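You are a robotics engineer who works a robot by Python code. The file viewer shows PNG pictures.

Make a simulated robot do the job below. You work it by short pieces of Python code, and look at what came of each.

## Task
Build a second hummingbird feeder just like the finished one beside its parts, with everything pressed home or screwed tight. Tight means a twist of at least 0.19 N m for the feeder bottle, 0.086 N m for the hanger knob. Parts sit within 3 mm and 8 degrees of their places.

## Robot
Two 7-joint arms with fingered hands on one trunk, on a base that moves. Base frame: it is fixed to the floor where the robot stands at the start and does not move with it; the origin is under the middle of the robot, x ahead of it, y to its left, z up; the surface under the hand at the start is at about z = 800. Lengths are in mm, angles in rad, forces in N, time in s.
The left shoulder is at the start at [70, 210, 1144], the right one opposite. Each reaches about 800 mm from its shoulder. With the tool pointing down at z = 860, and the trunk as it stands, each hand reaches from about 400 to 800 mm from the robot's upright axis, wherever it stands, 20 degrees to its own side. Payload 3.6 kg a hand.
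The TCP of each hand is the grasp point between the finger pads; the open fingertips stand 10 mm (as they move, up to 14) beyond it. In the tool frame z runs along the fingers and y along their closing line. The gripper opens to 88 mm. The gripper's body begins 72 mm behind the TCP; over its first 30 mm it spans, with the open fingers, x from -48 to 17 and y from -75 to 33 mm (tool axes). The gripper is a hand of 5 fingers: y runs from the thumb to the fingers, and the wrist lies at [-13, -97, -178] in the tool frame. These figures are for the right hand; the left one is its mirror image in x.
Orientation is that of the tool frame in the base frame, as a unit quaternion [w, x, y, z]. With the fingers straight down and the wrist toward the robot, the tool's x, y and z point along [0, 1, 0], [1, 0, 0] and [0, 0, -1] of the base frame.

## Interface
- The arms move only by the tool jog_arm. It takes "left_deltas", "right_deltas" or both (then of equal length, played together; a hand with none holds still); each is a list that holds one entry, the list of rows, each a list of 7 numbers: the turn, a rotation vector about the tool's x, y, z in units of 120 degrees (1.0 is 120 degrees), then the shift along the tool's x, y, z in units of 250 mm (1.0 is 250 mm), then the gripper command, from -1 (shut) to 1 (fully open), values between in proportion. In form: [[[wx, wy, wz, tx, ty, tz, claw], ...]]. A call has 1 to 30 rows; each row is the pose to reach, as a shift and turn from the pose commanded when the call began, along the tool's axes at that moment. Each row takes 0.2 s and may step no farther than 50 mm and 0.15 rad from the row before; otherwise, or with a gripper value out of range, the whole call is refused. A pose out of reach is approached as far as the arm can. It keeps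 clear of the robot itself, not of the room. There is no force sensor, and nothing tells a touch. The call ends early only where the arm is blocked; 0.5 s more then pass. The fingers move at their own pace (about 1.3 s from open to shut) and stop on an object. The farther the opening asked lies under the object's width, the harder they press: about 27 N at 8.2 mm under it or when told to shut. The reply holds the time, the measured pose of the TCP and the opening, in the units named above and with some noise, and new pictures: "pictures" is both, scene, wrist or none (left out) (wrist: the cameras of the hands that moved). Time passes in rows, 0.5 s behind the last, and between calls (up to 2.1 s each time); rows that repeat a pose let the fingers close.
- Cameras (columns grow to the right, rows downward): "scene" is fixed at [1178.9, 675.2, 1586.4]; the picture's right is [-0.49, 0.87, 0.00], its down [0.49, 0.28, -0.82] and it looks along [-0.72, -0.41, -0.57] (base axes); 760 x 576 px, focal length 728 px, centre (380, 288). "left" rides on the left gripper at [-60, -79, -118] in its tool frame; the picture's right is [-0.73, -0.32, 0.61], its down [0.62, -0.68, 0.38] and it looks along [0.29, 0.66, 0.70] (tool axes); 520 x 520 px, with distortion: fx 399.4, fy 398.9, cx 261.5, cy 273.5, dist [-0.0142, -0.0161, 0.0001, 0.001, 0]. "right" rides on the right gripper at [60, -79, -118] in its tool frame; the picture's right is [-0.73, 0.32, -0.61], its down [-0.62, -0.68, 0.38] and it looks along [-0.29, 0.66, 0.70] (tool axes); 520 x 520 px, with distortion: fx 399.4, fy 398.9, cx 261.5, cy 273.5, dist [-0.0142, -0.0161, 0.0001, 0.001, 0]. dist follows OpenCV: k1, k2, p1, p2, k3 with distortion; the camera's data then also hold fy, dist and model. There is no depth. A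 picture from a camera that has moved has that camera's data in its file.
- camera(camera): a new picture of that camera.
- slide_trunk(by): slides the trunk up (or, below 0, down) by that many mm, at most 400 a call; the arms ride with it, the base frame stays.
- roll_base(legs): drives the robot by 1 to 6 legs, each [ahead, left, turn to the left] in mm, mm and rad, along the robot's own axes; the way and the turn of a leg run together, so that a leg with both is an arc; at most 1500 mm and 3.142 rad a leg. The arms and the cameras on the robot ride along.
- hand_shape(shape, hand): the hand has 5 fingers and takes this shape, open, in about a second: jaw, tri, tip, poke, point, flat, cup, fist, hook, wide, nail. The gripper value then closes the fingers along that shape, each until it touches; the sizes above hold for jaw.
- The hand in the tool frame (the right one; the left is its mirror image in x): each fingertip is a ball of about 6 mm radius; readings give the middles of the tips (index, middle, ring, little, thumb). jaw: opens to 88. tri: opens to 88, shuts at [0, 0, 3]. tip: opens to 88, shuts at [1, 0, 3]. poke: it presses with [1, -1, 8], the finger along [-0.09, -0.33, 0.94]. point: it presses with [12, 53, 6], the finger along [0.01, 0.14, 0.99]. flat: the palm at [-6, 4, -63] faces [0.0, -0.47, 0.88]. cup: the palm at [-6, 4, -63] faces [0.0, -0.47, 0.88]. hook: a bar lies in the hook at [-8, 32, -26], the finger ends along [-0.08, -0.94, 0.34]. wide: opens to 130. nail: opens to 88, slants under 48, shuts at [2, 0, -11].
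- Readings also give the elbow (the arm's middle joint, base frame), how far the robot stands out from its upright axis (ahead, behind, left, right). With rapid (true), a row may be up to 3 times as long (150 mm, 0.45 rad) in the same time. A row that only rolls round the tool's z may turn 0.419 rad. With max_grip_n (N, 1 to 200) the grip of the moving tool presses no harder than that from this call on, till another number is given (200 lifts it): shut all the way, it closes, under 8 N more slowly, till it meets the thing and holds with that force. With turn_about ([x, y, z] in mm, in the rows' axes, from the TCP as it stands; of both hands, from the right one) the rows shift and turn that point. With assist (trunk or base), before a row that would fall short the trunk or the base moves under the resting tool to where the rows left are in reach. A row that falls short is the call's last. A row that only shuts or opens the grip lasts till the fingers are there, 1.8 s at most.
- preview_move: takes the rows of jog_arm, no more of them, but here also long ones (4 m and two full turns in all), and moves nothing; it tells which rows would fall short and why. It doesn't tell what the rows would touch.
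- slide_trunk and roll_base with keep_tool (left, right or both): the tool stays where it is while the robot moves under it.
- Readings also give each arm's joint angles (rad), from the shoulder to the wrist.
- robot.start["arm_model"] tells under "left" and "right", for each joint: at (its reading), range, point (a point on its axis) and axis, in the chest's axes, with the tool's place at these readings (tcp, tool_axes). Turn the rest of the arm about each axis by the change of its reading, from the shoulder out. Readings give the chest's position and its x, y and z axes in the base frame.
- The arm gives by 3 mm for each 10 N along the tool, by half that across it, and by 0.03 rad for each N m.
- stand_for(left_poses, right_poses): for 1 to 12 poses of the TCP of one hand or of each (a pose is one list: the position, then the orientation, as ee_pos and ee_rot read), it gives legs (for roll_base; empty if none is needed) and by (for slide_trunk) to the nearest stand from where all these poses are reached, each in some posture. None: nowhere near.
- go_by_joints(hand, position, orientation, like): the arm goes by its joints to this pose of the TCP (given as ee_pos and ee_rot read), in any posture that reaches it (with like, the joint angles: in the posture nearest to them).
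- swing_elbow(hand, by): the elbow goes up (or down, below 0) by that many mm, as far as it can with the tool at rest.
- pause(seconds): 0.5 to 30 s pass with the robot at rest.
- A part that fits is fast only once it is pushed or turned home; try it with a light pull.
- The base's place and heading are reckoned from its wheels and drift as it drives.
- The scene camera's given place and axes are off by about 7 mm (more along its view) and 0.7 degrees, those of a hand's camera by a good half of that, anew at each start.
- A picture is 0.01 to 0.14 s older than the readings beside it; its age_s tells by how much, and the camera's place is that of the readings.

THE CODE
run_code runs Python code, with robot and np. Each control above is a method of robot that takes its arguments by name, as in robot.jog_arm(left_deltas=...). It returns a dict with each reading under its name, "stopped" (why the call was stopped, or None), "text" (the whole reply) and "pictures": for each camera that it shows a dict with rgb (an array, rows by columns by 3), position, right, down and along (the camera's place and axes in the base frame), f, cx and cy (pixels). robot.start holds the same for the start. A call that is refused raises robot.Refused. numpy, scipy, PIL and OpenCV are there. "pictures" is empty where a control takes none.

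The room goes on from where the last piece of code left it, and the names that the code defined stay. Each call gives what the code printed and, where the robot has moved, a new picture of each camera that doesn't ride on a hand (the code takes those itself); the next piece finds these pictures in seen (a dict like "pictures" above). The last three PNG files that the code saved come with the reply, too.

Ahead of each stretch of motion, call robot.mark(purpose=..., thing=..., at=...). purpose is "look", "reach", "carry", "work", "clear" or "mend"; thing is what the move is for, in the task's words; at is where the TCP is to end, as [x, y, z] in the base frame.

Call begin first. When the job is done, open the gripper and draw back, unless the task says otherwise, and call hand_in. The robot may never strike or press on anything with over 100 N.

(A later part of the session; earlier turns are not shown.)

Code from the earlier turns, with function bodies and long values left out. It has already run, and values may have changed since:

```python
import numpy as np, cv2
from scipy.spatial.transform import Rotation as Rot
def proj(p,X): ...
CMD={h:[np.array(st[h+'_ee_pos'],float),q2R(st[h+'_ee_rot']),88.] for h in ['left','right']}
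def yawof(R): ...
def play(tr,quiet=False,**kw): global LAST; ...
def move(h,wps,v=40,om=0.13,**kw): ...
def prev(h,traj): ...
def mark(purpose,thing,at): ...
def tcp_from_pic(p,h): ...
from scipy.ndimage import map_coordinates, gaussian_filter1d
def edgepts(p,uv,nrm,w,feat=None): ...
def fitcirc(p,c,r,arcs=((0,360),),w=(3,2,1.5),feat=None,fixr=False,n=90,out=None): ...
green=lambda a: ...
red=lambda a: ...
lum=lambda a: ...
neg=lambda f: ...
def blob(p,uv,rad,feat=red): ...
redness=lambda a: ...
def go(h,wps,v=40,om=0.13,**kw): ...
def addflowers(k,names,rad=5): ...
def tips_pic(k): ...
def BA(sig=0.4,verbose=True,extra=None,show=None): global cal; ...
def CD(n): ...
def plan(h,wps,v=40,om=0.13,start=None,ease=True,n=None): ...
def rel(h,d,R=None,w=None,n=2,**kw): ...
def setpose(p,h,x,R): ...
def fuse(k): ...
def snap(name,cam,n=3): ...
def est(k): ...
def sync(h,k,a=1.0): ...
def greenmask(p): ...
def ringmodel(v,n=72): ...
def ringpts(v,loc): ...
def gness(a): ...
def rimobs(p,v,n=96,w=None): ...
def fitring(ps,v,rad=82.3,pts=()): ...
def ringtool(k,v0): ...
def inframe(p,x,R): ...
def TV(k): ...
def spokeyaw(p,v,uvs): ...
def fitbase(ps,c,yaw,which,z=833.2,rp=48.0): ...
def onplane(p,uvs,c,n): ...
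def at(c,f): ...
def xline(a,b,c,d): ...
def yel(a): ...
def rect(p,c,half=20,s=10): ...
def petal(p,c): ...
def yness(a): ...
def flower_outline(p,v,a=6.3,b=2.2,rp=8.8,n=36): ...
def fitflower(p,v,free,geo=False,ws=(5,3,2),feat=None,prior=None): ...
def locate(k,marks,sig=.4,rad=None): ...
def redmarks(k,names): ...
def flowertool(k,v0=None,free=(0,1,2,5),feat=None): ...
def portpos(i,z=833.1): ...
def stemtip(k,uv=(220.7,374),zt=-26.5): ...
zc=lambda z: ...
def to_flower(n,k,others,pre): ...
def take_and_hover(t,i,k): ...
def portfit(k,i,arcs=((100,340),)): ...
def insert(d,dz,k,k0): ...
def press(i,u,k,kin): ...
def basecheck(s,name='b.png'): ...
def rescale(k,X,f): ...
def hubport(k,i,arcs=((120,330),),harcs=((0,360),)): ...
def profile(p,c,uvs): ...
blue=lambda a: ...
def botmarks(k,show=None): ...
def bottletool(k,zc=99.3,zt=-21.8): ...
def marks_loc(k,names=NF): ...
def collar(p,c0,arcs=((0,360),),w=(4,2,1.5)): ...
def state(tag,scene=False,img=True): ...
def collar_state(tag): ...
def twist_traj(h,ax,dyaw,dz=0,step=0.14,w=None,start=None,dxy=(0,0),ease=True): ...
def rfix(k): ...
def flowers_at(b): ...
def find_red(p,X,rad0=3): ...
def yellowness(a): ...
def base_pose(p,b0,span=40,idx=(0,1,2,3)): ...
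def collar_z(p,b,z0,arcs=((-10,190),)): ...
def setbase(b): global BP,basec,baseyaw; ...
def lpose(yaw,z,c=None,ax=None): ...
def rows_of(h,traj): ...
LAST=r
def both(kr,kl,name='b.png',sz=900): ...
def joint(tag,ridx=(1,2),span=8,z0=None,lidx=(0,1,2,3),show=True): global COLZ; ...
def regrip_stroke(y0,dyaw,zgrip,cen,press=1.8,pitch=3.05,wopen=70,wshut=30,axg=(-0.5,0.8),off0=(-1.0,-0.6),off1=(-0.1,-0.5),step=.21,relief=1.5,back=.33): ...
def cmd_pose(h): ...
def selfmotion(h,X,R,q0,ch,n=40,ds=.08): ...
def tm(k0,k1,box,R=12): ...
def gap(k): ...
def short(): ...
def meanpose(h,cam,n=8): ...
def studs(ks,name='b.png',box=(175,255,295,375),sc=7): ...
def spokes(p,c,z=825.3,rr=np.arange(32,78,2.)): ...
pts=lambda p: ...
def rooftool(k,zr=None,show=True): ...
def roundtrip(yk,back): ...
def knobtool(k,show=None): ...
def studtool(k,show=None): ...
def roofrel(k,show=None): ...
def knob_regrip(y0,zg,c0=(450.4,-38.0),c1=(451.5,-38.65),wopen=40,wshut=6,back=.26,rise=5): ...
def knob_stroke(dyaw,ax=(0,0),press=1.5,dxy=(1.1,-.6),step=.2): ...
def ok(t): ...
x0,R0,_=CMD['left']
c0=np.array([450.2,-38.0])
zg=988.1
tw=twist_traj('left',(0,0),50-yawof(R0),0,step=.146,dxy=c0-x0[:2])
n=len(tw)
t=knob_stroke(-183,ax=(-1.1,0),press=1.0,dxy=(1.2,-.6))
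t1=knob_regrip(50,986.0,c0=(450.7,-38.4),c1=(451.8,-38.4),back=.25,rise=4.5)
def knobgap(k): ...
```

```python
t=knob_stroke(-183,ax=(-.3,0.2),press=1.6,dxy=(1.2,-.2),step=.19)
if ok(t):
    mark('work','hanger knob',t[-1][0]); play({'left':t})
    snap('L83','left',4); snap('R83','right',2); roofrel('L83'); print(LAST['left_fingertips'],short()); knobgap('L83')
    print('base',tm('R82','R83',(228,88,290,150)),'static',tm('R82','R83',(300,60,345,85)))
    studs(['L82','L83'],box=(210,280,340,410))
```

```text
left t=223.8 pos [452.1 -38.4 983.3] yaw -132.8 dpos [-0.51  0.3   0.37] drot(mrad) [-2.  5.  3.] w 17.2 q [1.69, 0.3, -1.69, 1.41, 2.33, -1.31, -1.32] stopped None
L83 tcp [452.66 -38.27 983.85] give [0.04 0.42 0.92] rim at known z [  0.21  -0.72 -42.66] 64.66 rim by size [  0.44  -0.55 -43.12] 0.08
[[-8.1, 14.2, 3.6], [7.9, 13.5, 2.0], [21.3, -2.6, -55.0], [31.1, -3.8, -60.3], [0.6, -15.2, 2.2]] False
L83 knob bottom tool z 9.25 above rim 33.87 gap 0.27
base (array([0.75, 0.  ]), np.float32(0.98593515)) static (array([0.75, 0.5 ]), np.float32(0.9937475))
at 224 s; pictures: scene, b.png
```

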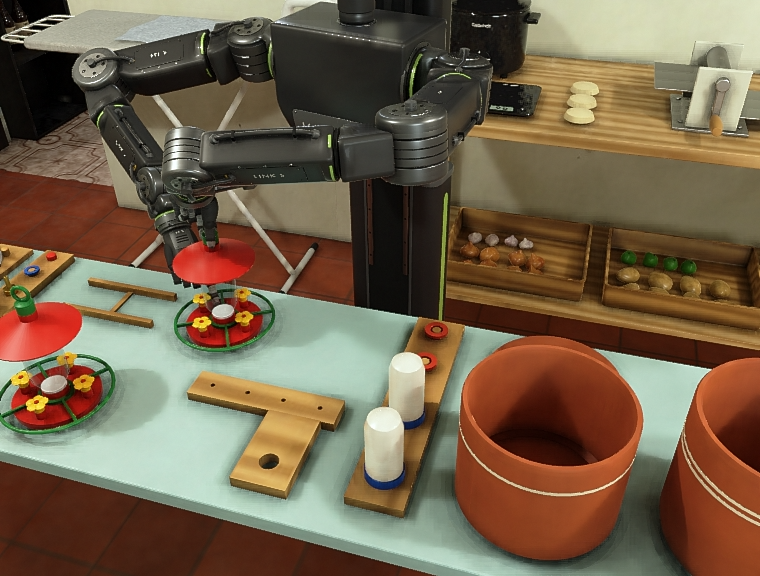

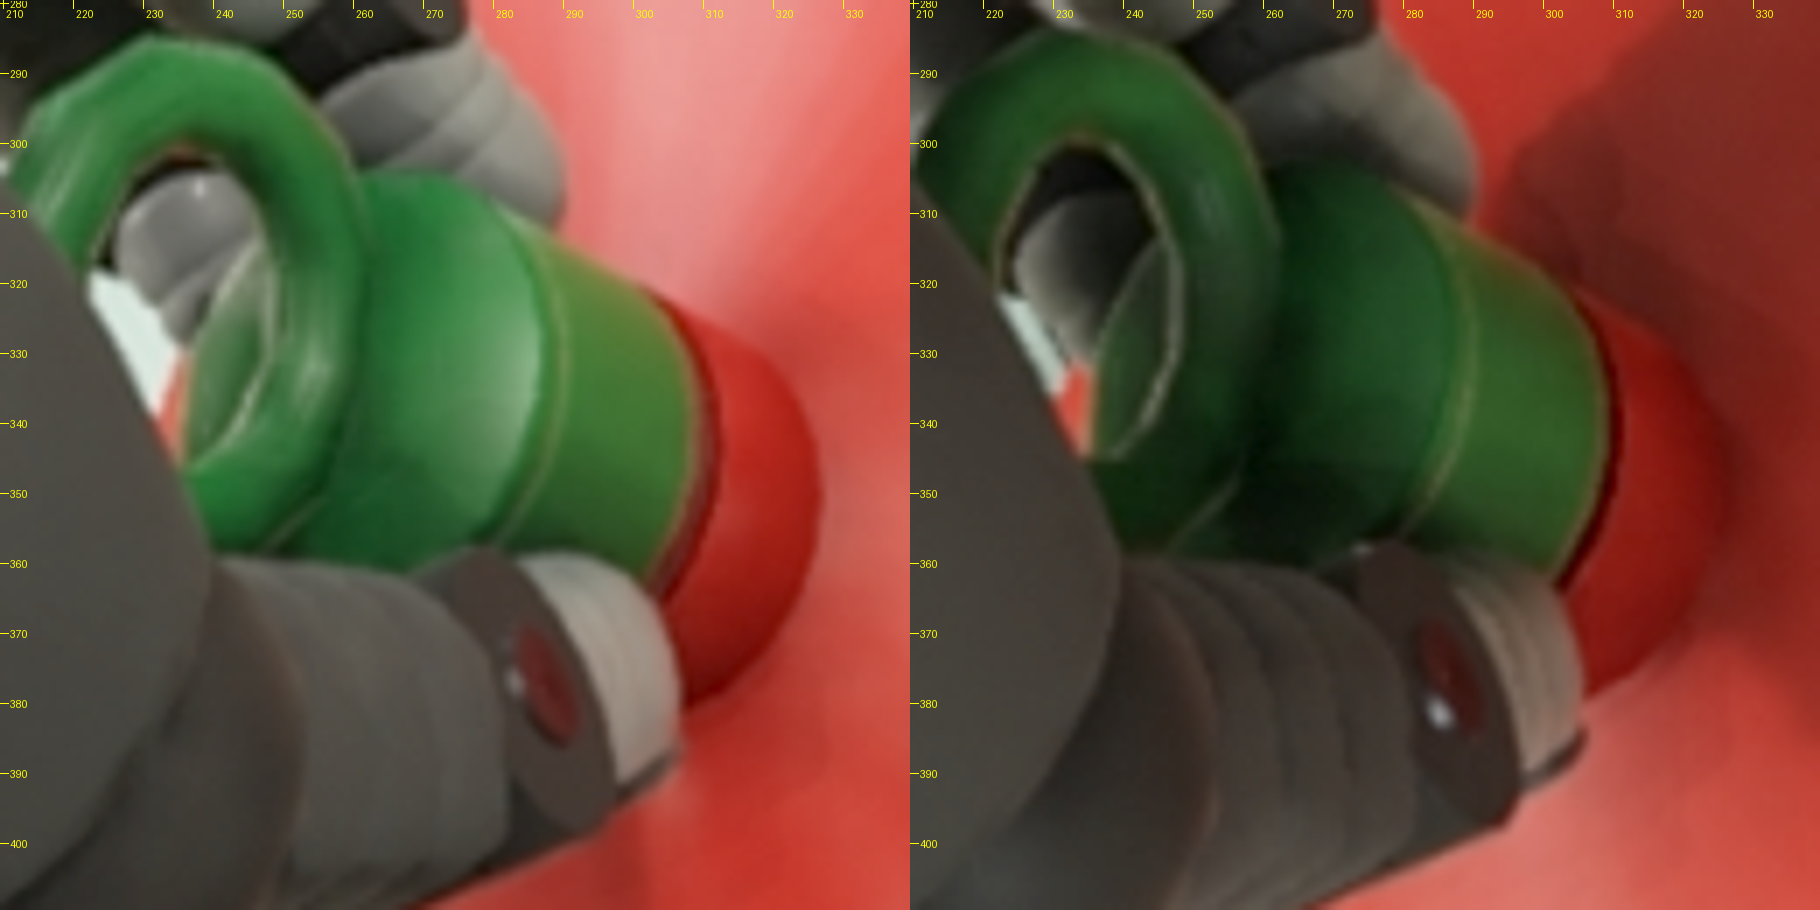

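```python
t1=knob_regrip(50,985.2,c0=(450.8,-38.4),c1=(452.2,-38.4),back=.25,rise=4.5)
if ok(t1):
    mark('work','hanger knob',t1[-1][0]); play({'left':t1},max_grip_n=13)
    snap('L84','left',4); snap('R84','right',2); a,rim=roofrel('L84'); print(short(),LAST['left_fingertips']); knobgap('L84')
    if not short() and 13<LAST['left_grip_width']<22:
        AXK=(float(np.clip(rim[1],-1.2,1.2)),float(np.clip(rim[0],-.5,.5)))
        t=knob_stroke(-60,ax=AXK,press=2.0,dxy=(.4,-.1),step=.17)
        if ok(t):
            play({'left':t})
            snap('L85','left',4); snap('R85','right',2); roofrel('L85'); print(LAST['left_fingertips'],short()); knobgap('L85')
            print('base',tm('R84','R85',(228,88,290,150)),'static',tm('R84','R85',(300,60,345,85)))
            studs(['L84','L85'],box=(210,280,340,410))
```

```text
left t=228.8 pos [450.2 -39.  986.4] yaw 50.1 dpos [-0.6 -0.6  1.2] drot(mrad) [-1.  3.  2.] w 15.8 q [2.24, -0.16, -2.15, 1.7, 1.83, -1.41, 2.47] stopped None
L84 tcp [449.7  -39.26 986.82] give [-1.1  -0.86  1.62] rim at known z [  1.08  -0.27 -45.62] 65.45 rim by size [  0.31  -0.81 -44.1 ] 0.14
False [[-8.0, 13.7, 4.0], [8.7, 11.3, 2.6], [20.0, -5.4, -51.0], [30.0, -6.5, -56.0], [0.5, -16.1, 2.9]]
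L84 knob bottom tool z 10.0 above rim 34.1 gap 0.5
left t=231.2 pos [451.1 -37.4 983.2] yaw -10.1 dpos [-0.75  0.53  0.48] drot(mrad) [ 3. -0. -1.] w 15.8 q [2.15, 0.2, -2.07, 2.05, 1.23, -1.05, 1.8] stopped None
L85 tcp [451.28 -37.56 983.72] give [-0.58  0.38  1.01] rim at known z [ -0.88  -1.67 -42.52] 64.51 rim by size [ -0.44  -1.36 -43.39] 0.06
[[-7.0, 12.7, 3.9], [6.4, 12.6, 3.6], [21.1, -3.8, -54.9], [30.7, -4.2, -59.8], [0.5, -16.1, 2.9]] False
L85 knob bottom tool z 8.75 above rim 34.64 gap 1.04
base (array([0., 2.]), np.float32(0.92039895)) static (array([0.5 , 0.25]), np.float32(0.9673373))
at 231 s; pictures: scene, b.png
```

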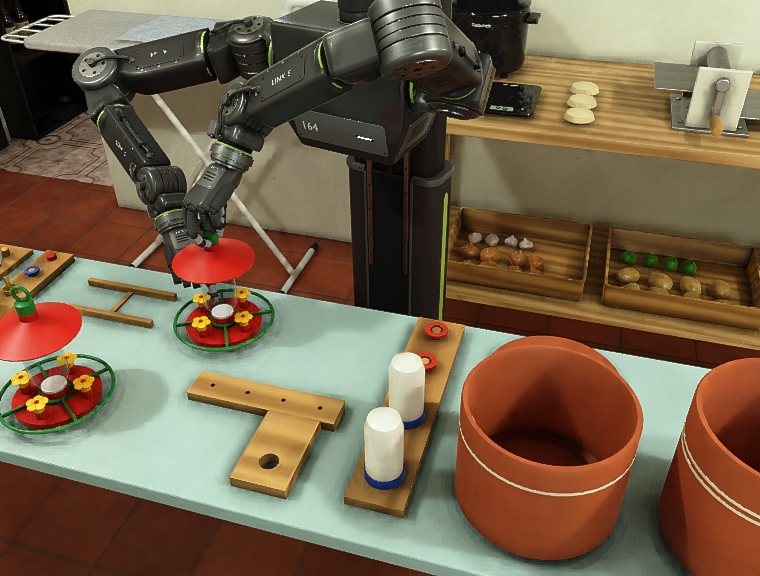

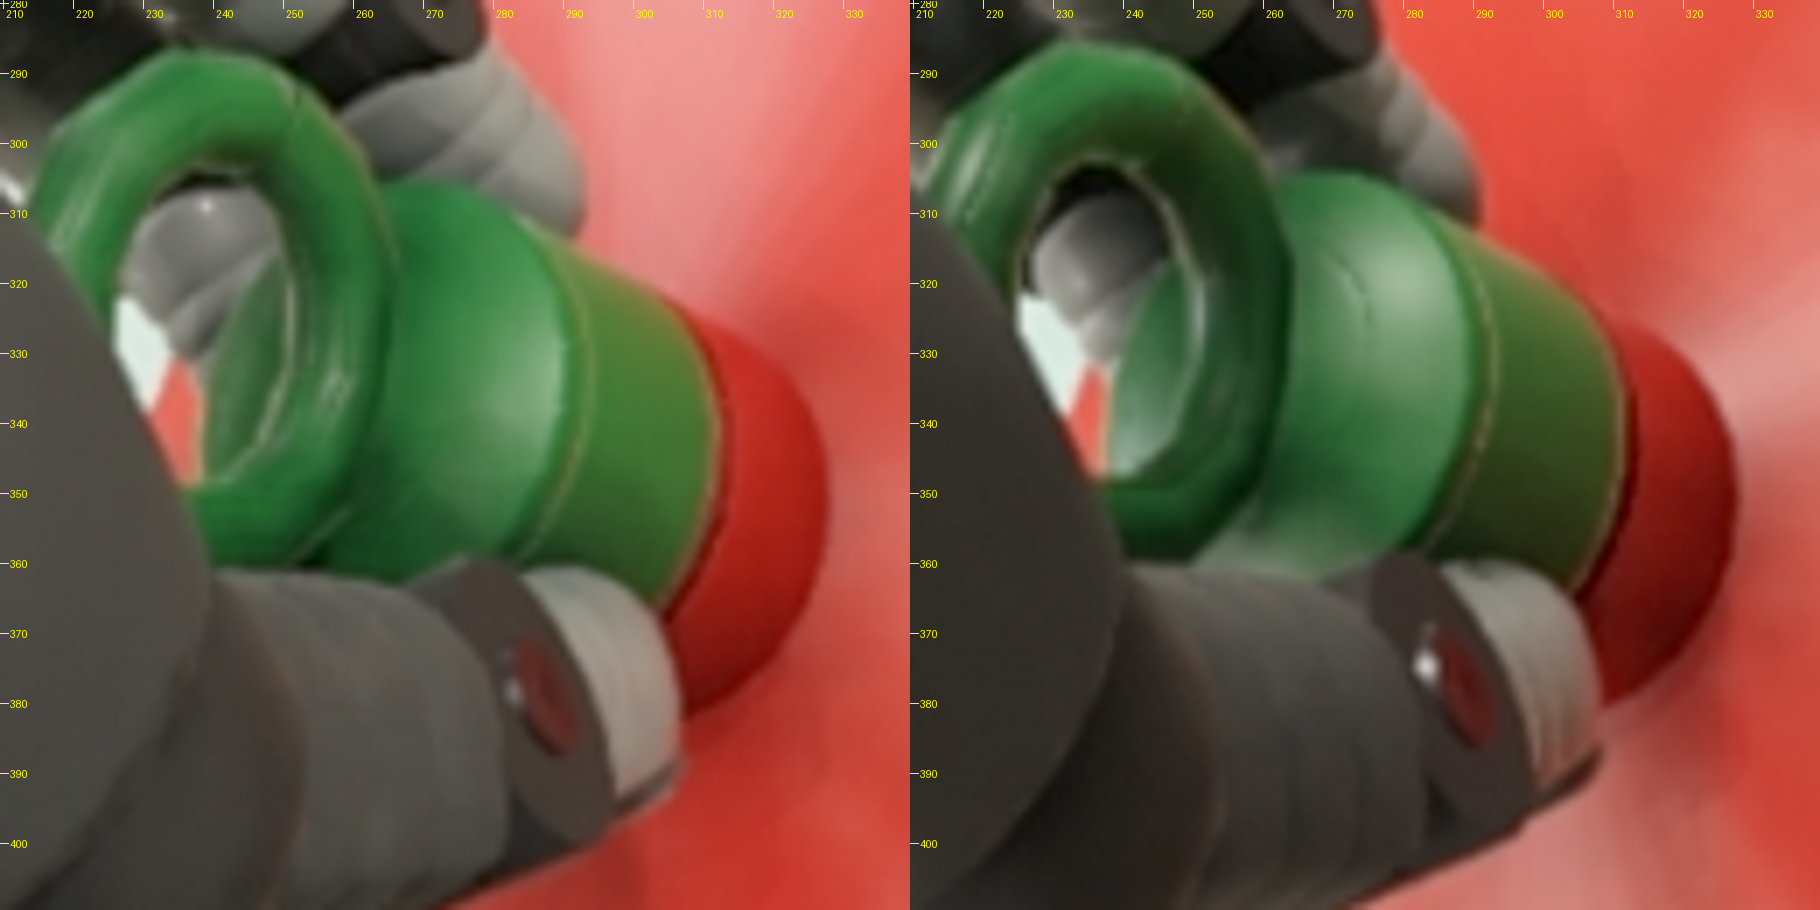

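```python
def basemove(k0,k1):
    print(k0,k1,'fl2',tm(k0,k1,(232,92,288,146))[0],'fl1',tm(k0,k1,(290,80,330,125))[0],'collar',tm(k0,k1,(295,140,345,190))[0],'spoke',tm(k0,k1,(228,225,262,262))[0],'static',tm(k0,k1,(300,55,345,80))[0])
basemove('R83','R84'); basemove('R84','R85')
t=twist_traj('left',(-1.0,0),-45,-.9,step=.15,dxy=(.3,-.1))
if ok(t):
    mark('work','hanger knob',t[-1][0]); play({'left':t})
    snap('L86','left',4); snap('R86','right',2); roofrel('L86'); print(LAST['left_fingertips'],short()); knobgap('L86')
    basemove('R85','R86')
    studs(['L85','L86'],box=(210,280,340,410))
```

```text
R83 R84 fl2 [ 0.   -0.75] fl1 [ 0.5  -0.75] collar [0.25 0.  ] spoke [-1.75  0.75] static [-0.75  0.  ]
R84 R85 fl2 [0.   1.75] fl1 [0.   2.25] collar [0.25 1.75] spoke [0.5 0. ] static [ 0.25 -0.25]
left t=233.2 pos [452.6 -38.1 983.2] yaw -54.7 dpos [-0.2   0.34  1.38] drot(mrad) [-1. -4.  5.] w 15.8 q [2.11, 0.39, -2.11, 2.0, 1.43, -0.56, 0.78] stopped None
L86 tcp [452.96 -38.06 983.32] give [0.16 0.39 1.5 ] rim at known z [ -1.85  -2.22 -42.11] 64.58 rim by size [ -1.51  -1.98 -42.79] 0.12
[[-7.0, 12.7, 3.9], [6.4, 12.6, 3.6], [21.1, -3.8, -54.9], [30.7, -4.2, -59.8], [0.5, -16.1, 2.9]] False
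L86 knob bottom tool z 7.25 above rim 35.54 gap 1.94
R85 R86 fl2 [-0.5  0.5] fl1 [-0.25  0.75] collar [-0.5  0.5] spoke [-0.5  0.5] static [0. 1.]
at 233 s; pictures: scene, b.png
```

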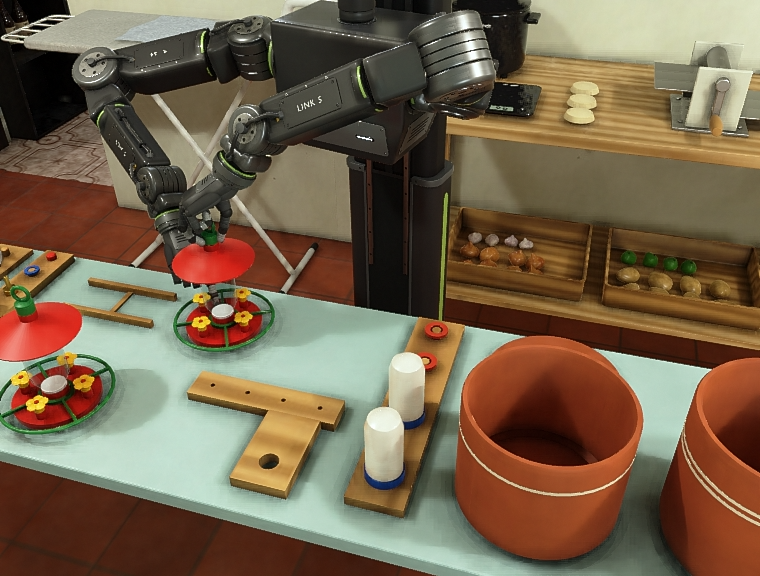

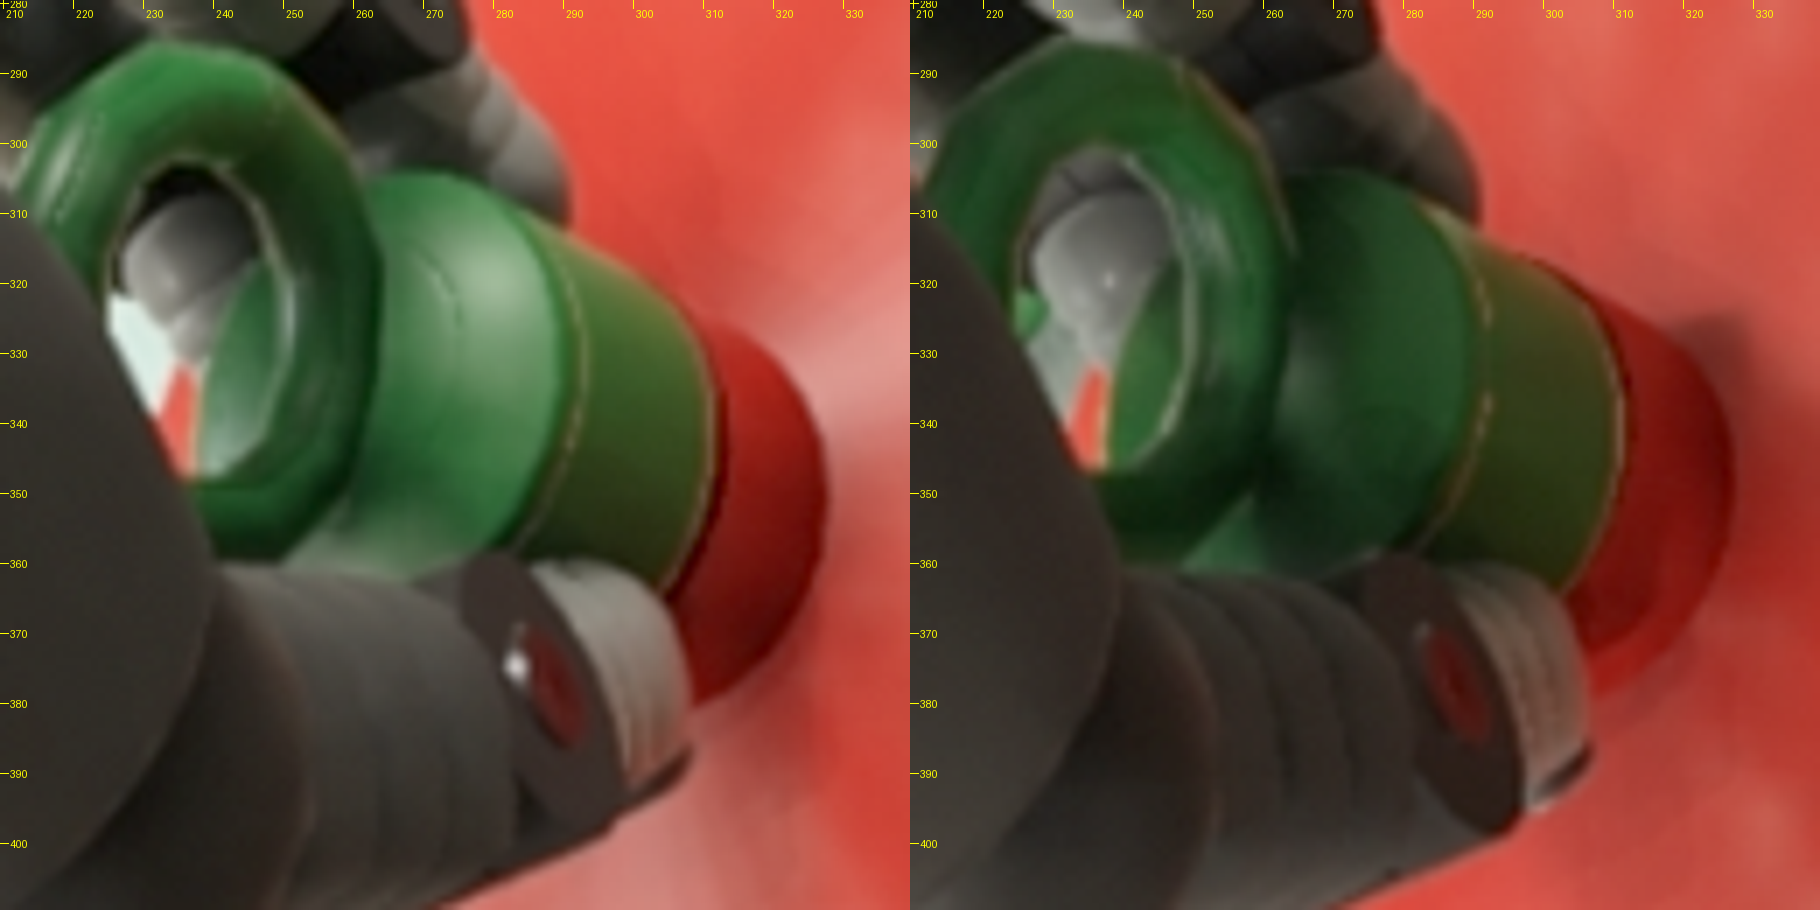

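```python
t=twist_traj('left',(-1.0,0),-35,-.5,step=.14,dxy=(.1,0))
if ok(t):
    mark('work','hanger knob',t[-1][0]); play({'left':t})
    snap('L87','left',4); snap('R87','right',2); roofrel('L87'); print(LAST['left_fingertips'],short(),LAST['right_fingertips'][0])
    x,R=est('L87'); print('rot give',Rot.from_matrix(R@CMD['left'][1].T).as_rotvec()*1000)
    basemove('R86','R87')
    studs(['L86','L87'],box=(210,280,340,410))
```

```text
left t=235.1 pos [452.9 -39.4 984.7] yaw -89.9 dpos [-0.18 -0.38  3.38] drot(mrad) [-2. -2.  2.] w 15.7 q [1.82, 0.47, -1.83, 1.78, 2.02, -0.78, -0.44] stopped None
L87 tcp [453.65 -40.05 984.01] give [ 0.57 -1.03  2.7 ] rim at known z [ -0.32  -1.55 -42.8 ] 64.97 rim by size [ -0.47  -1.65 -42.5 ] 0.12
[[-7.0, 12.7, 3.9], [6.4, 12.6, 3.6], [21.1, -3.8, -54.9], [30.7, -4.2, -59.8], [0.5, -16.1, 2.9]] False [11.6, 51.6, -0.8]
rot give [-3.24 -0.75  1.99]
R86 R87 fl2 [ 0.5 -0.5] fl1 [ 0.75 -0.25] collar [ 0.5  -0.25] spoke [ 0.   -0.75] static [ 0.5 -0.5]
at 235 s; pictures: scene, b.png
```

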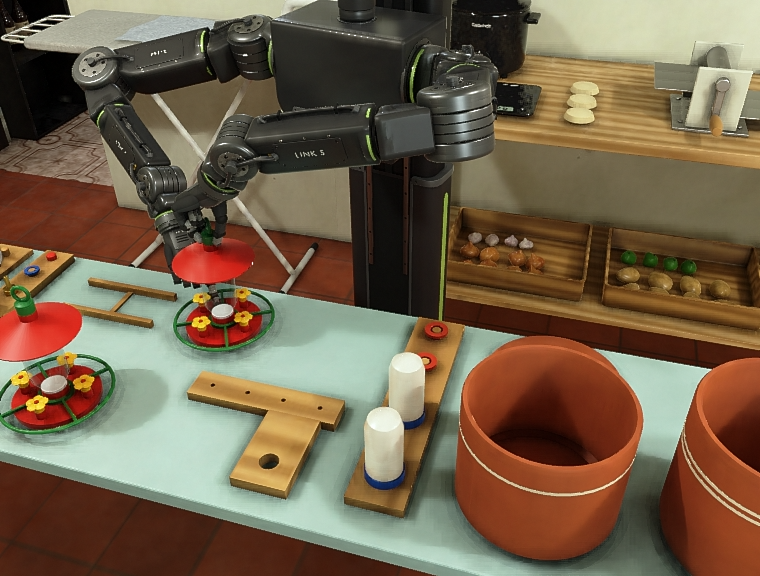

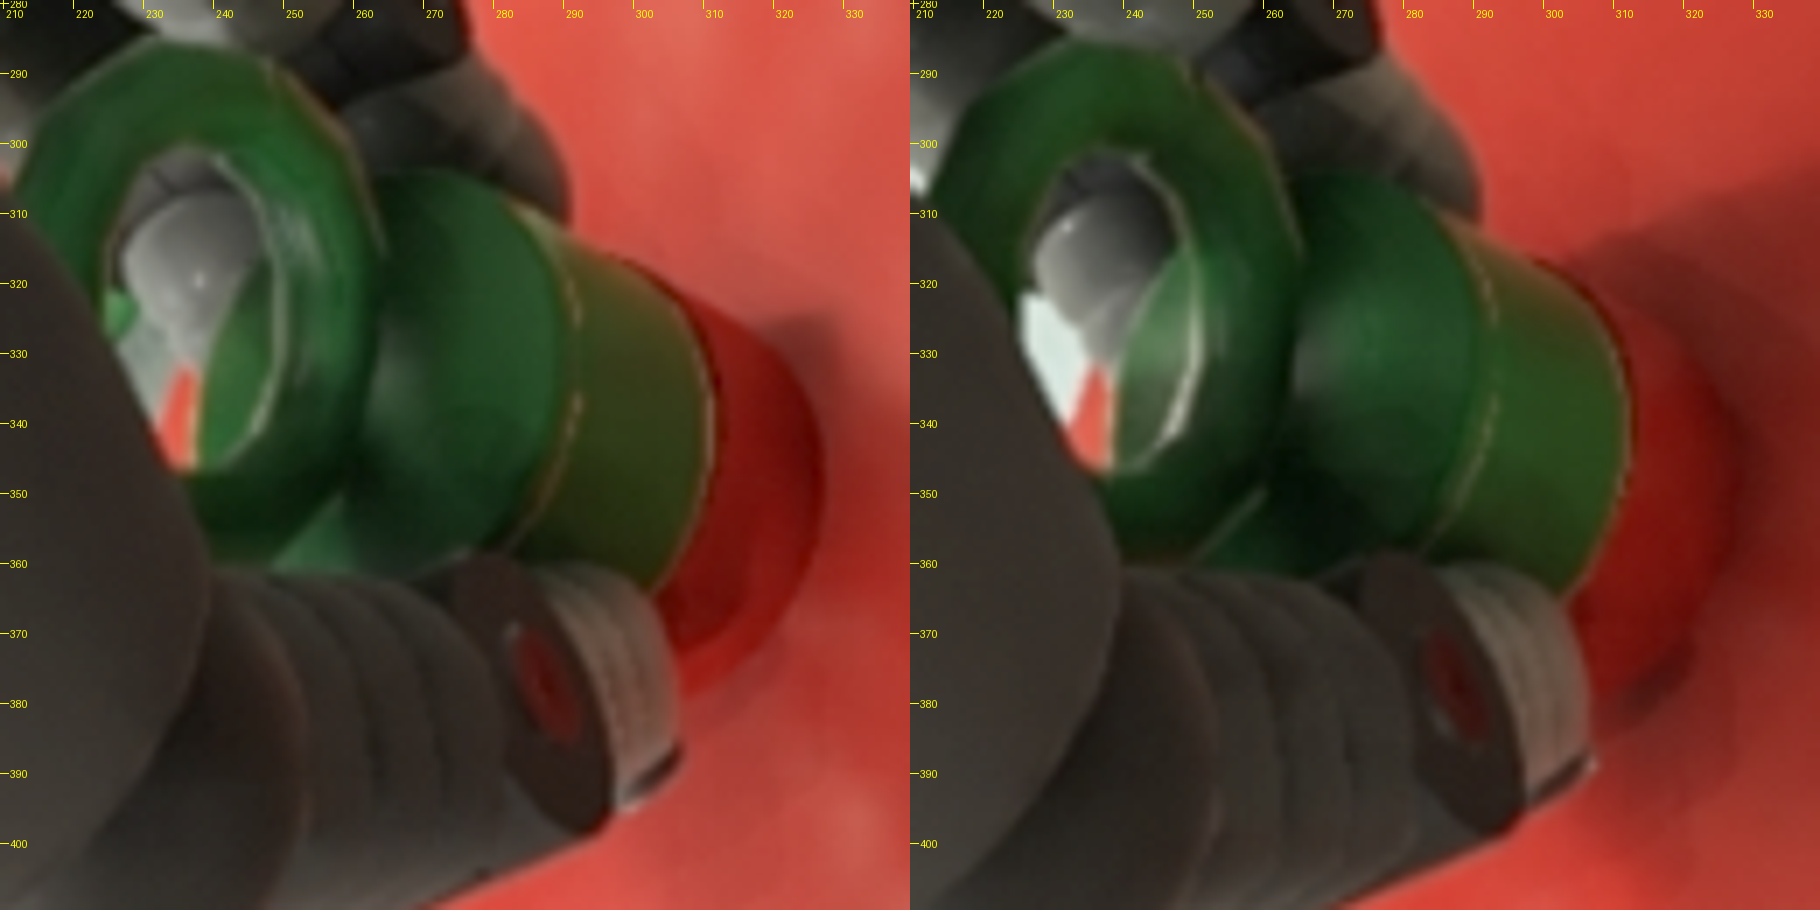

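```python
t=twist_traj('left',(-1.0,0),-30,-.1,step=.13)
if ok(t):
    mark('work','hanger knob',t[-1][0]); play({'left':t})
    snap('L88','left',4); snap('R88','right',2); roofrel('L88'); print(LAST['left_fingertips'],short(),LAST['right_fingertips'][0])
    x,R=est('L88'); print('rot give',Rot.from_matrix(R@CMD['left'][1].T).as_rotvec()*1000)
    basemove('R87','R88')
    studs(['L87','L88'],box=(210,280,340,410))
```

```text
left t=236.9 pos [452.7 -39.1 984.5] yaw -119.9 dpos [-0.25  0.42  3.28] drot(mrad) [-10.   3.   2.] w 15.3 q [1.66, 0.37, -1.65, 1.53, 2.22, -1.16, -1.08] stopped None
L88 tcp [453.22 -39.22 983.81] give [0.27 0.3  2.59] rim at known z [ -0.54  -2.13 -42.61] 64.73 rim by size [ -0.39  -2.02 -42.91] 0.14
[[-8.1, 13.2, 3.3], [7.0, 10.8, 3.1], [21.1, -3.8, -54.9], [30.7, -4.2, -59.8], [0.5, -16.1, 2.9]] False [12.3, 52.9, -0.2]
rot give [-8.6   2.26  1.54]
R87 R88 fl2 [ 0.   -1.75] fl1 [-0.5  -2.25] collar [-0.25 -2.25] spoke [ 1.   -1.75] static [ 0.75 -0.25]
at 237 s; pictures: scene, b.png
```

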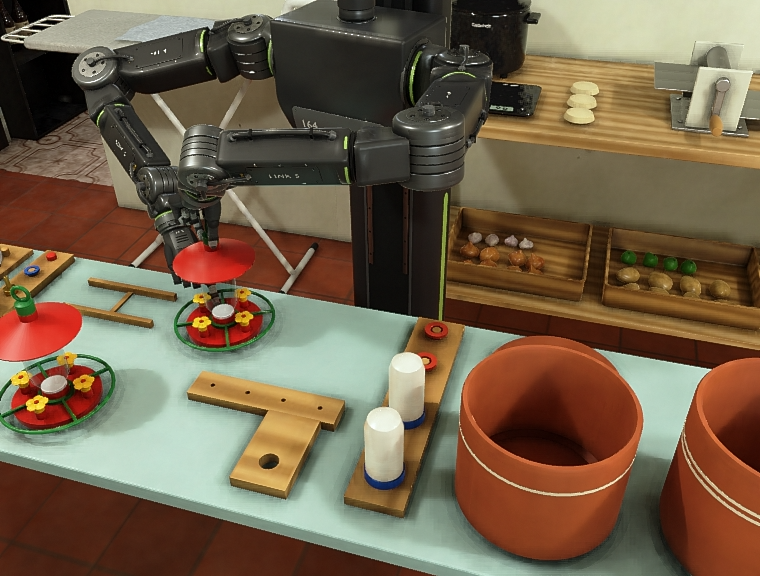

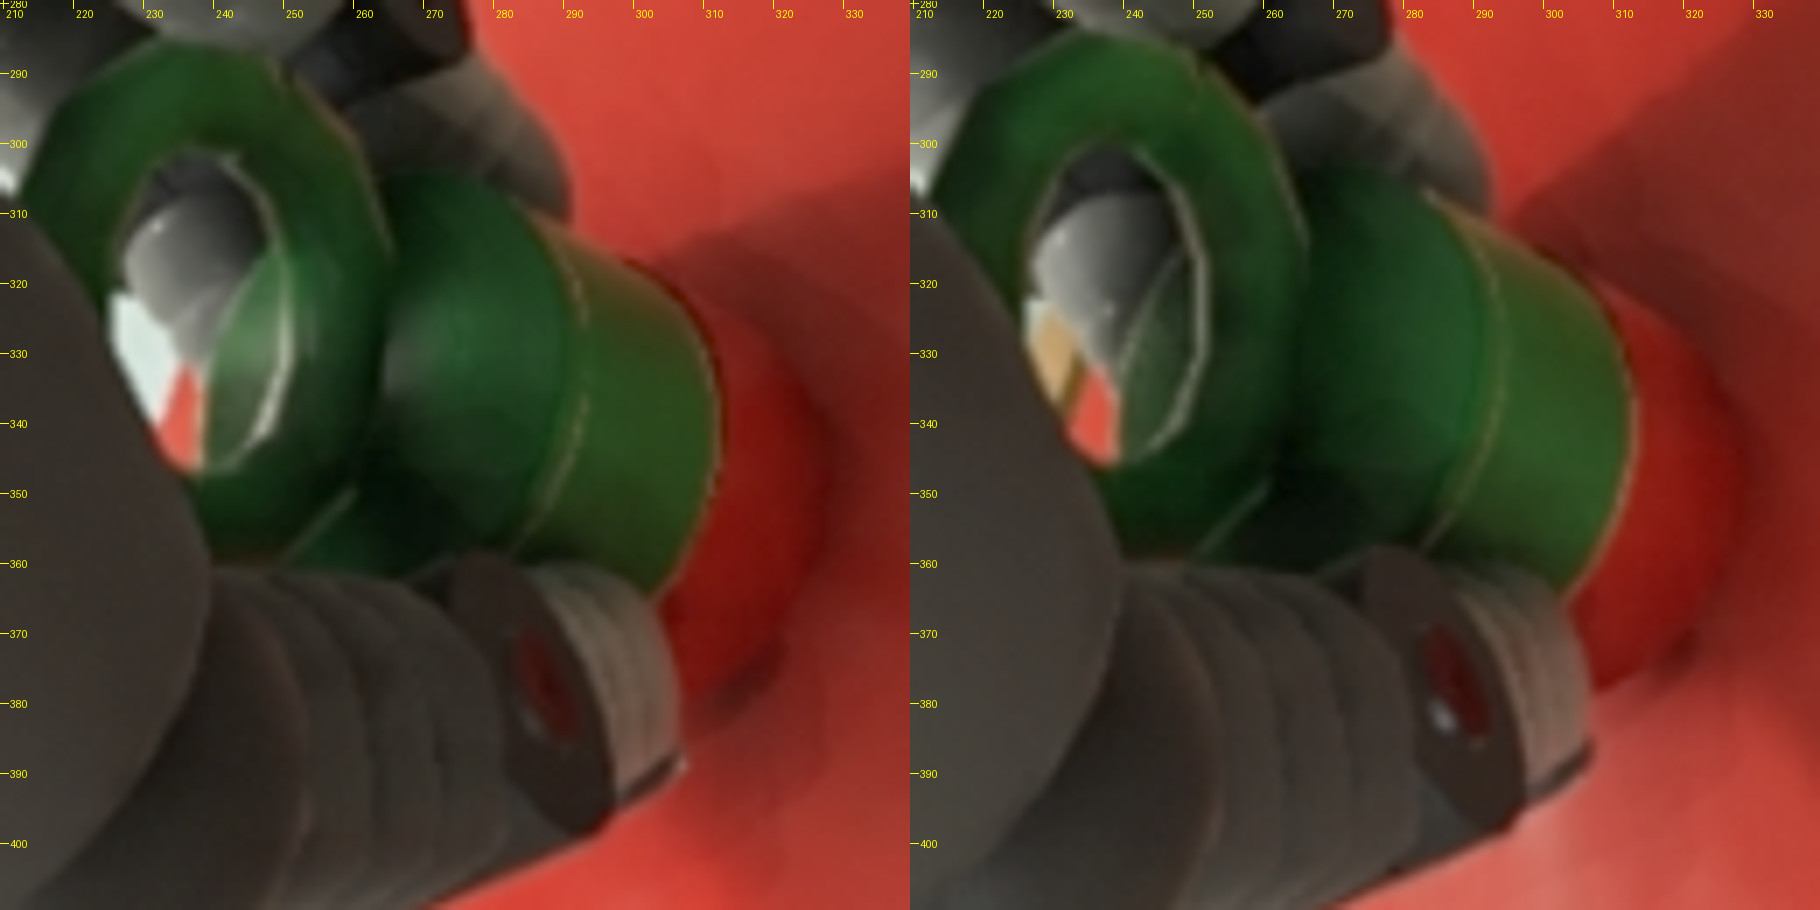

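```python
t=twist_traj('left',(-1.2,0),-18,-.1,step=.12)
if ok(t):
    mark('work','hanger knob',t[-1][0]); play({'left':t})
    snap('L89','left',4); snap('R89','right',2); roofrel('L89'); print(LAST['left_fingertips'],short(),LAST['right_fingertips'][0])
    x,R=est('L89'); print('rot give',Rot.from_matrix(R@CMD['left'][1].T).as_rotvec()*1000)
    basemove('R88','R89')
    studs(['L88','L89'],box=(210,280,340,410))
```

```text
left t=238.0 pos [452.4 -39.4 983.7] yaw -137.8 dpos [-0.31  0.41  2.58] drot(mrad) [-10.   2.   4.] w 14.9 q [1.7, 0.26, -1.71, 1.37, 2.35, -1.35, -1.42] stopped None
L89 tcp [452.9  -40.08 983.37] give [ 0.19 -0.27  2.25] rim at known z [ -0.77  -2.69 -42.16] 64.54 rim by size [ -0.38  -2.42 -42.92] 0.14
[[-8.1, 13.2, 3.3], [7.0, 10.8, 3.1], [21.1, -3.8, -54.9], [30.7, -4.2, -59.8], [0.5, -16.1, 2.9]] False [12.3, 52.9, -0.2]
rot give [-8.57  1.93  3.02]
R88 R89 fl2 [-0.25  0.25] fl1 [0.   0.25] collar [-0.25  0.25] spoke [-0.5  0.5] static [0.   0.25]
at 238 s; pictures: scene, b.png
```

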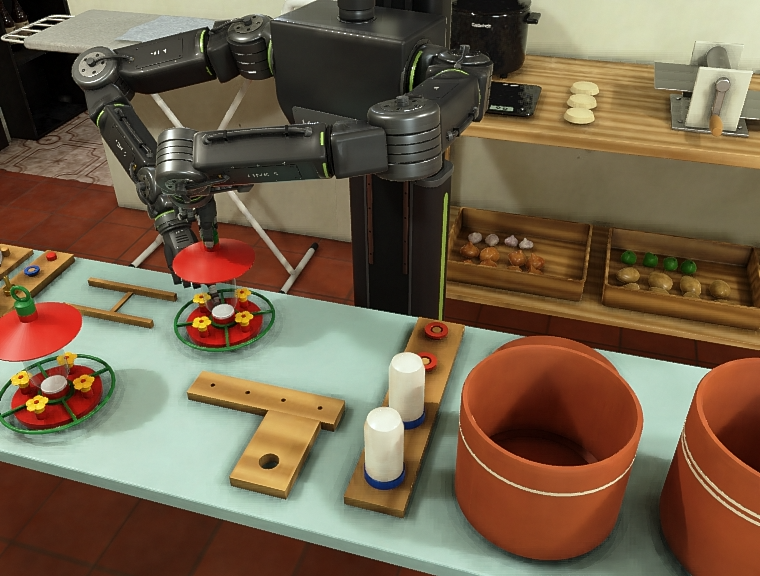

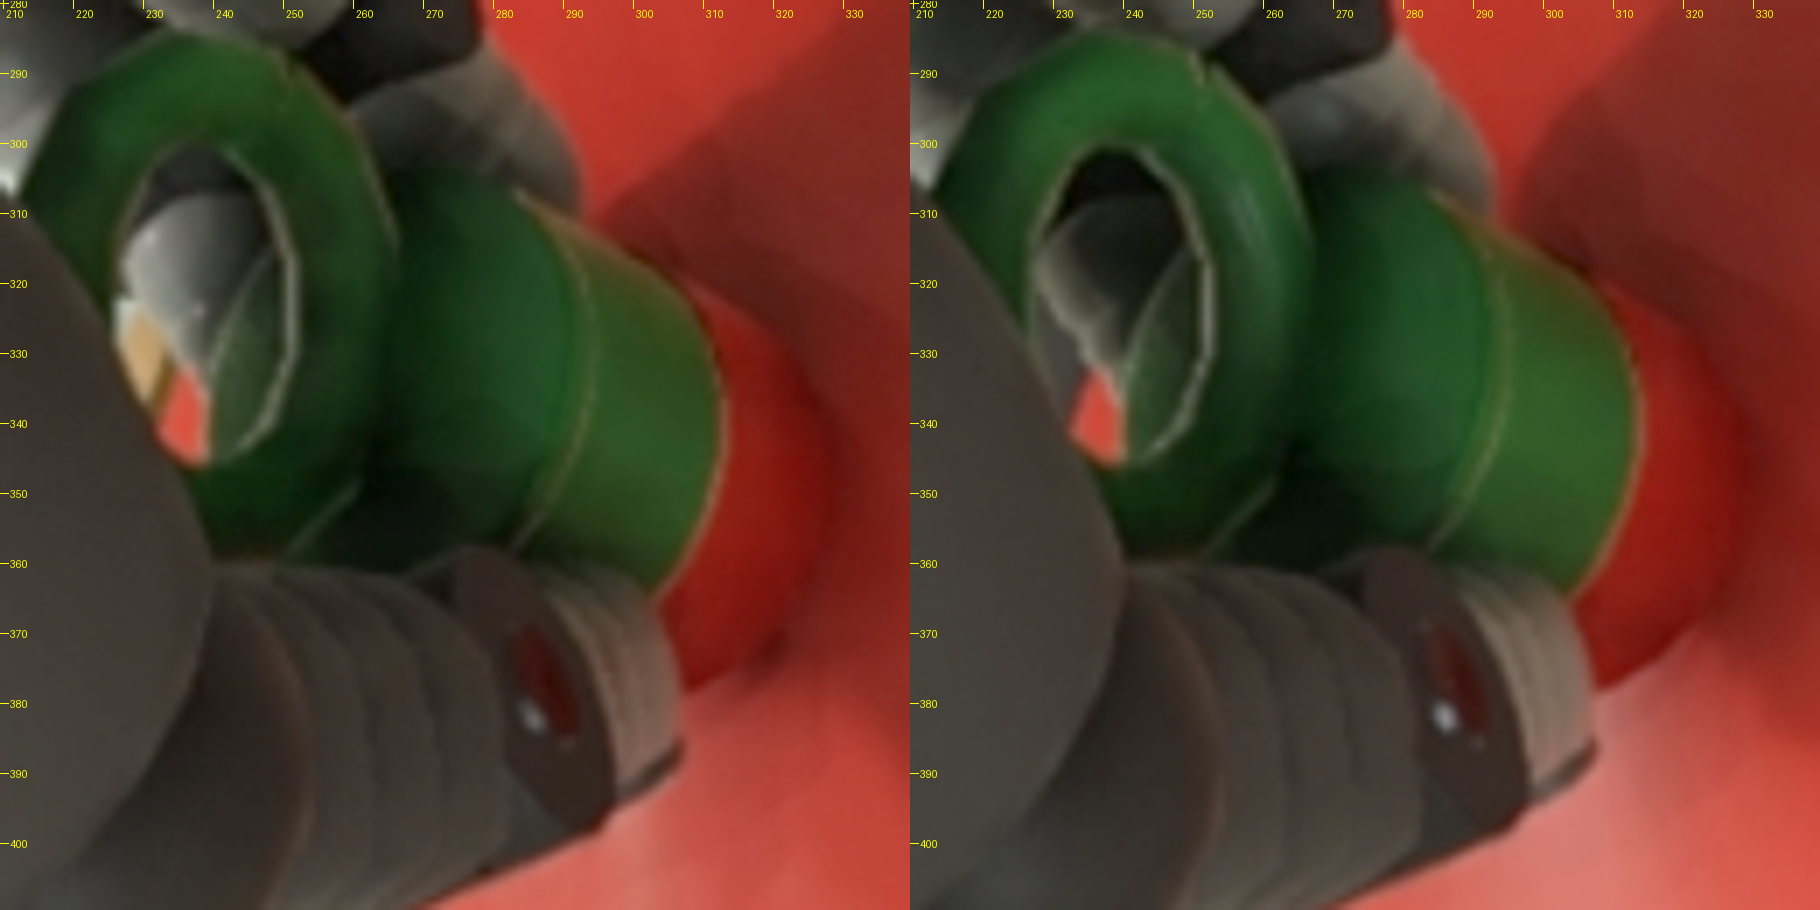

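```python
t1=knob_regrip(30,984.3,c0=(451.3,-38.7),c1=(451.7,-38.4),back=.24,rise=4.5)
if ok(t1):
    mark('work','hanger knob',t1[-1][0]); play({'left':t1},max_grip_n=13)
    snap('L90','left',4); snap('R90','right',2); a,rim=roofrel('L90'); print(short(),LAST['left_fingertips']); knobgap('L90')
    if not short() and 13<LAST['left_grip_width']<22:
        AXK=(float(np.clip(rim[1],-1.2,1.2)),float(np.clip(rim[0],-.5,.5)))
        t=knob_stroke(-35,ax=AXK,press=2.0,dxy=(.2,0),step=.14)
        if ok(t):
            play({'left':t})
            snap('L91','left',4); snap('R91','right',2); roofrel('L91'); print(LAST['left_fingertips'],short())
            x,R=est('L91'); print('rot give',Rot.from_matrix(R@CMD['left'][1].T).as_rotvec()*1000)
            basemove('R90','R91')
            studs(['L90','L91'],box=(210,280,340,410))
```

```text
left t=243.0 pos [451.3 -39.1 984.5] yaw 29.7 dpos [ 0.  -0.4  0.2] drot(mrad) [-3. -1. -4.] w 17.6 q [2.19, -0.03, -2.08, 1.85, 1.56, -1.35, 2.3] stopped None
L90 tcp [450.9  -38.28 983.95] give [-0.4   0.42 -0.35] rim at known z [ -0.11   1.07 -42.75] 64.9 rim by size [ -0.18   1.03 -42.62] 0.2
False [[-7.6, 12.4, 3.0], [8.0, 15.5, 3.6], [20.6, -6.2, -51.4], [30.1, -6.3, -56.6], [0.5, -16.1, 2.9]]
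L90 knob bottom tool z 9.0 above rim 33.62 gap 0.02
left t=245.1 pos [450.9 -39.  983.2] yaw -5.1 dpos [-0.02 -0.06  1.18] drot(mrad) [ 0.  3. -2.] w 16.4 q [2.14, 0.18, -2.06, 2.03, 1.25, -1.12, 1.87] stopped None
L91 tcp [451.24 -38.66 983.34] give [0.32 0.28 1.32] rim at known z [ -0.26   0.93 -42.14] 64.92 rim by size [ -0.35   0.86 -41.96] 0.12
[[-7.6, 12.4, 3.0], [7.1, 13.9, 2.6], [20.9, -4.2, -55.5], [31.0, -4.6, -60.1], [0.5, -16.1, 2.9]] False
rot give [ 0.72  3.14 -1.27]
R90 R91 fl2 [0.  0.5] fl1 [0.   0.75] collar [0. 1.] spoke [-0.75 -0.5 ] static [-0.5  0. ]
at 245 s; pictures: scene, b.png
```

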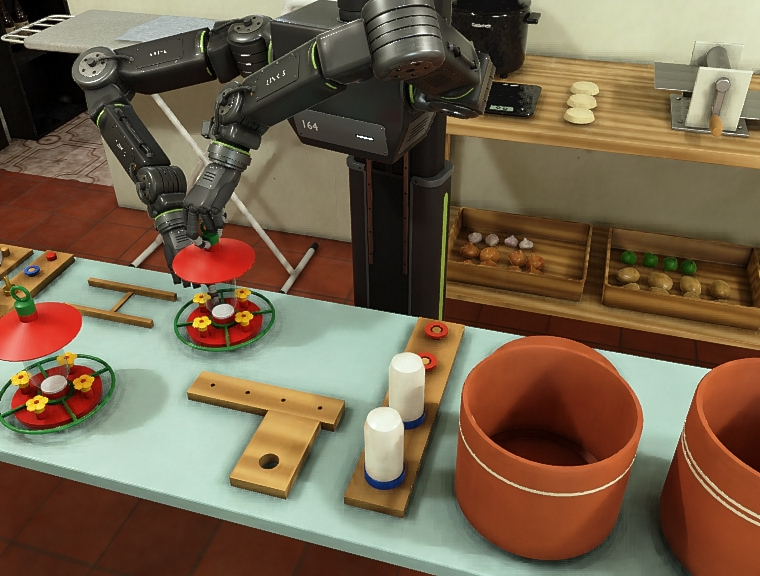

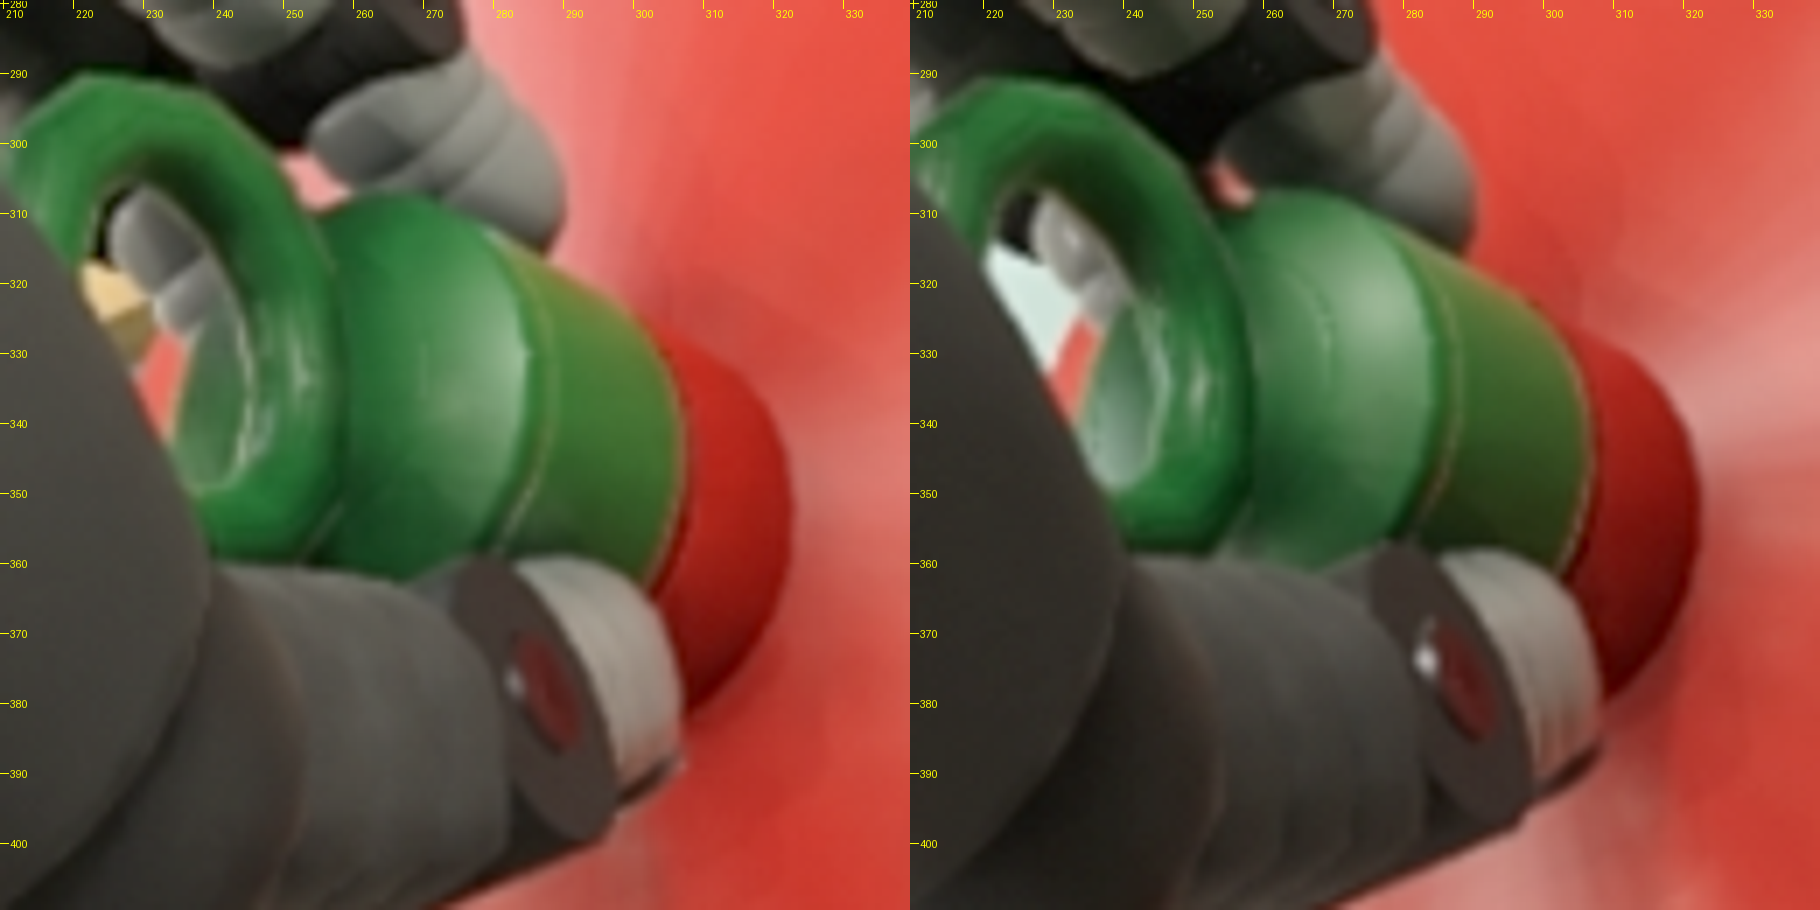

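```python
t=twist_traj('left',(0.8,-.2),-35,-.7,step=.14,dxy=(.3,0))
if ok(t):
    mark('work','hanger knob',t[-1][0]); play({'left':t})
    snap('L92','left',4); snap('R92','right',2); roofrel('L92'); print(LAST['left_fingertips'],short(),LAST['right_fingertips'][0])
    x,R=est('L92'); print('rot give',Rot.from_matrix(R@CMD['left'][1].T).as_rotvec()*1000)
    basemove('R91','R92')
    studs(['L91','L92'],box=(210,280,340,410))
```

```text
left t=246.8 pos [451.1 -38.3 983.4] yaw -39.9 dpos [0.37 0.57 2.08] drot(mrad) [2. 1. 1.] w 16.8 q [2.12, 0.35, -2.09, 2.05, 1.24, -0.72, 1.22] stopped None
L92 tcp [451.06 -38.17 982.94] give [0.33 0.69 1.63] rim at known z [ -0.23   1.11 -41.74] 64.83 rim by size [ -0.21   1.13 -41.79] 0.08
[[-7.6, 12.4, 3.0], [7.1, 13.9, 2.6], [20.9, -4.2, -55.5], [31.0, -4.6, -60.1], [0.5, -16.1, 2.9]] False [12.3, 53.1, 0.0]
rot give [2.65 1.92 0.13]
R91 R92 fl2 [ 0.75 -0.5 ] fl1 [ 0.75 -0.5 ] collar [ 0.75 -0.5 ] spoke [ 0.75 -0.75] static [ 0.75 -0.25]
at 247 s; pictures: scene, b.png
```

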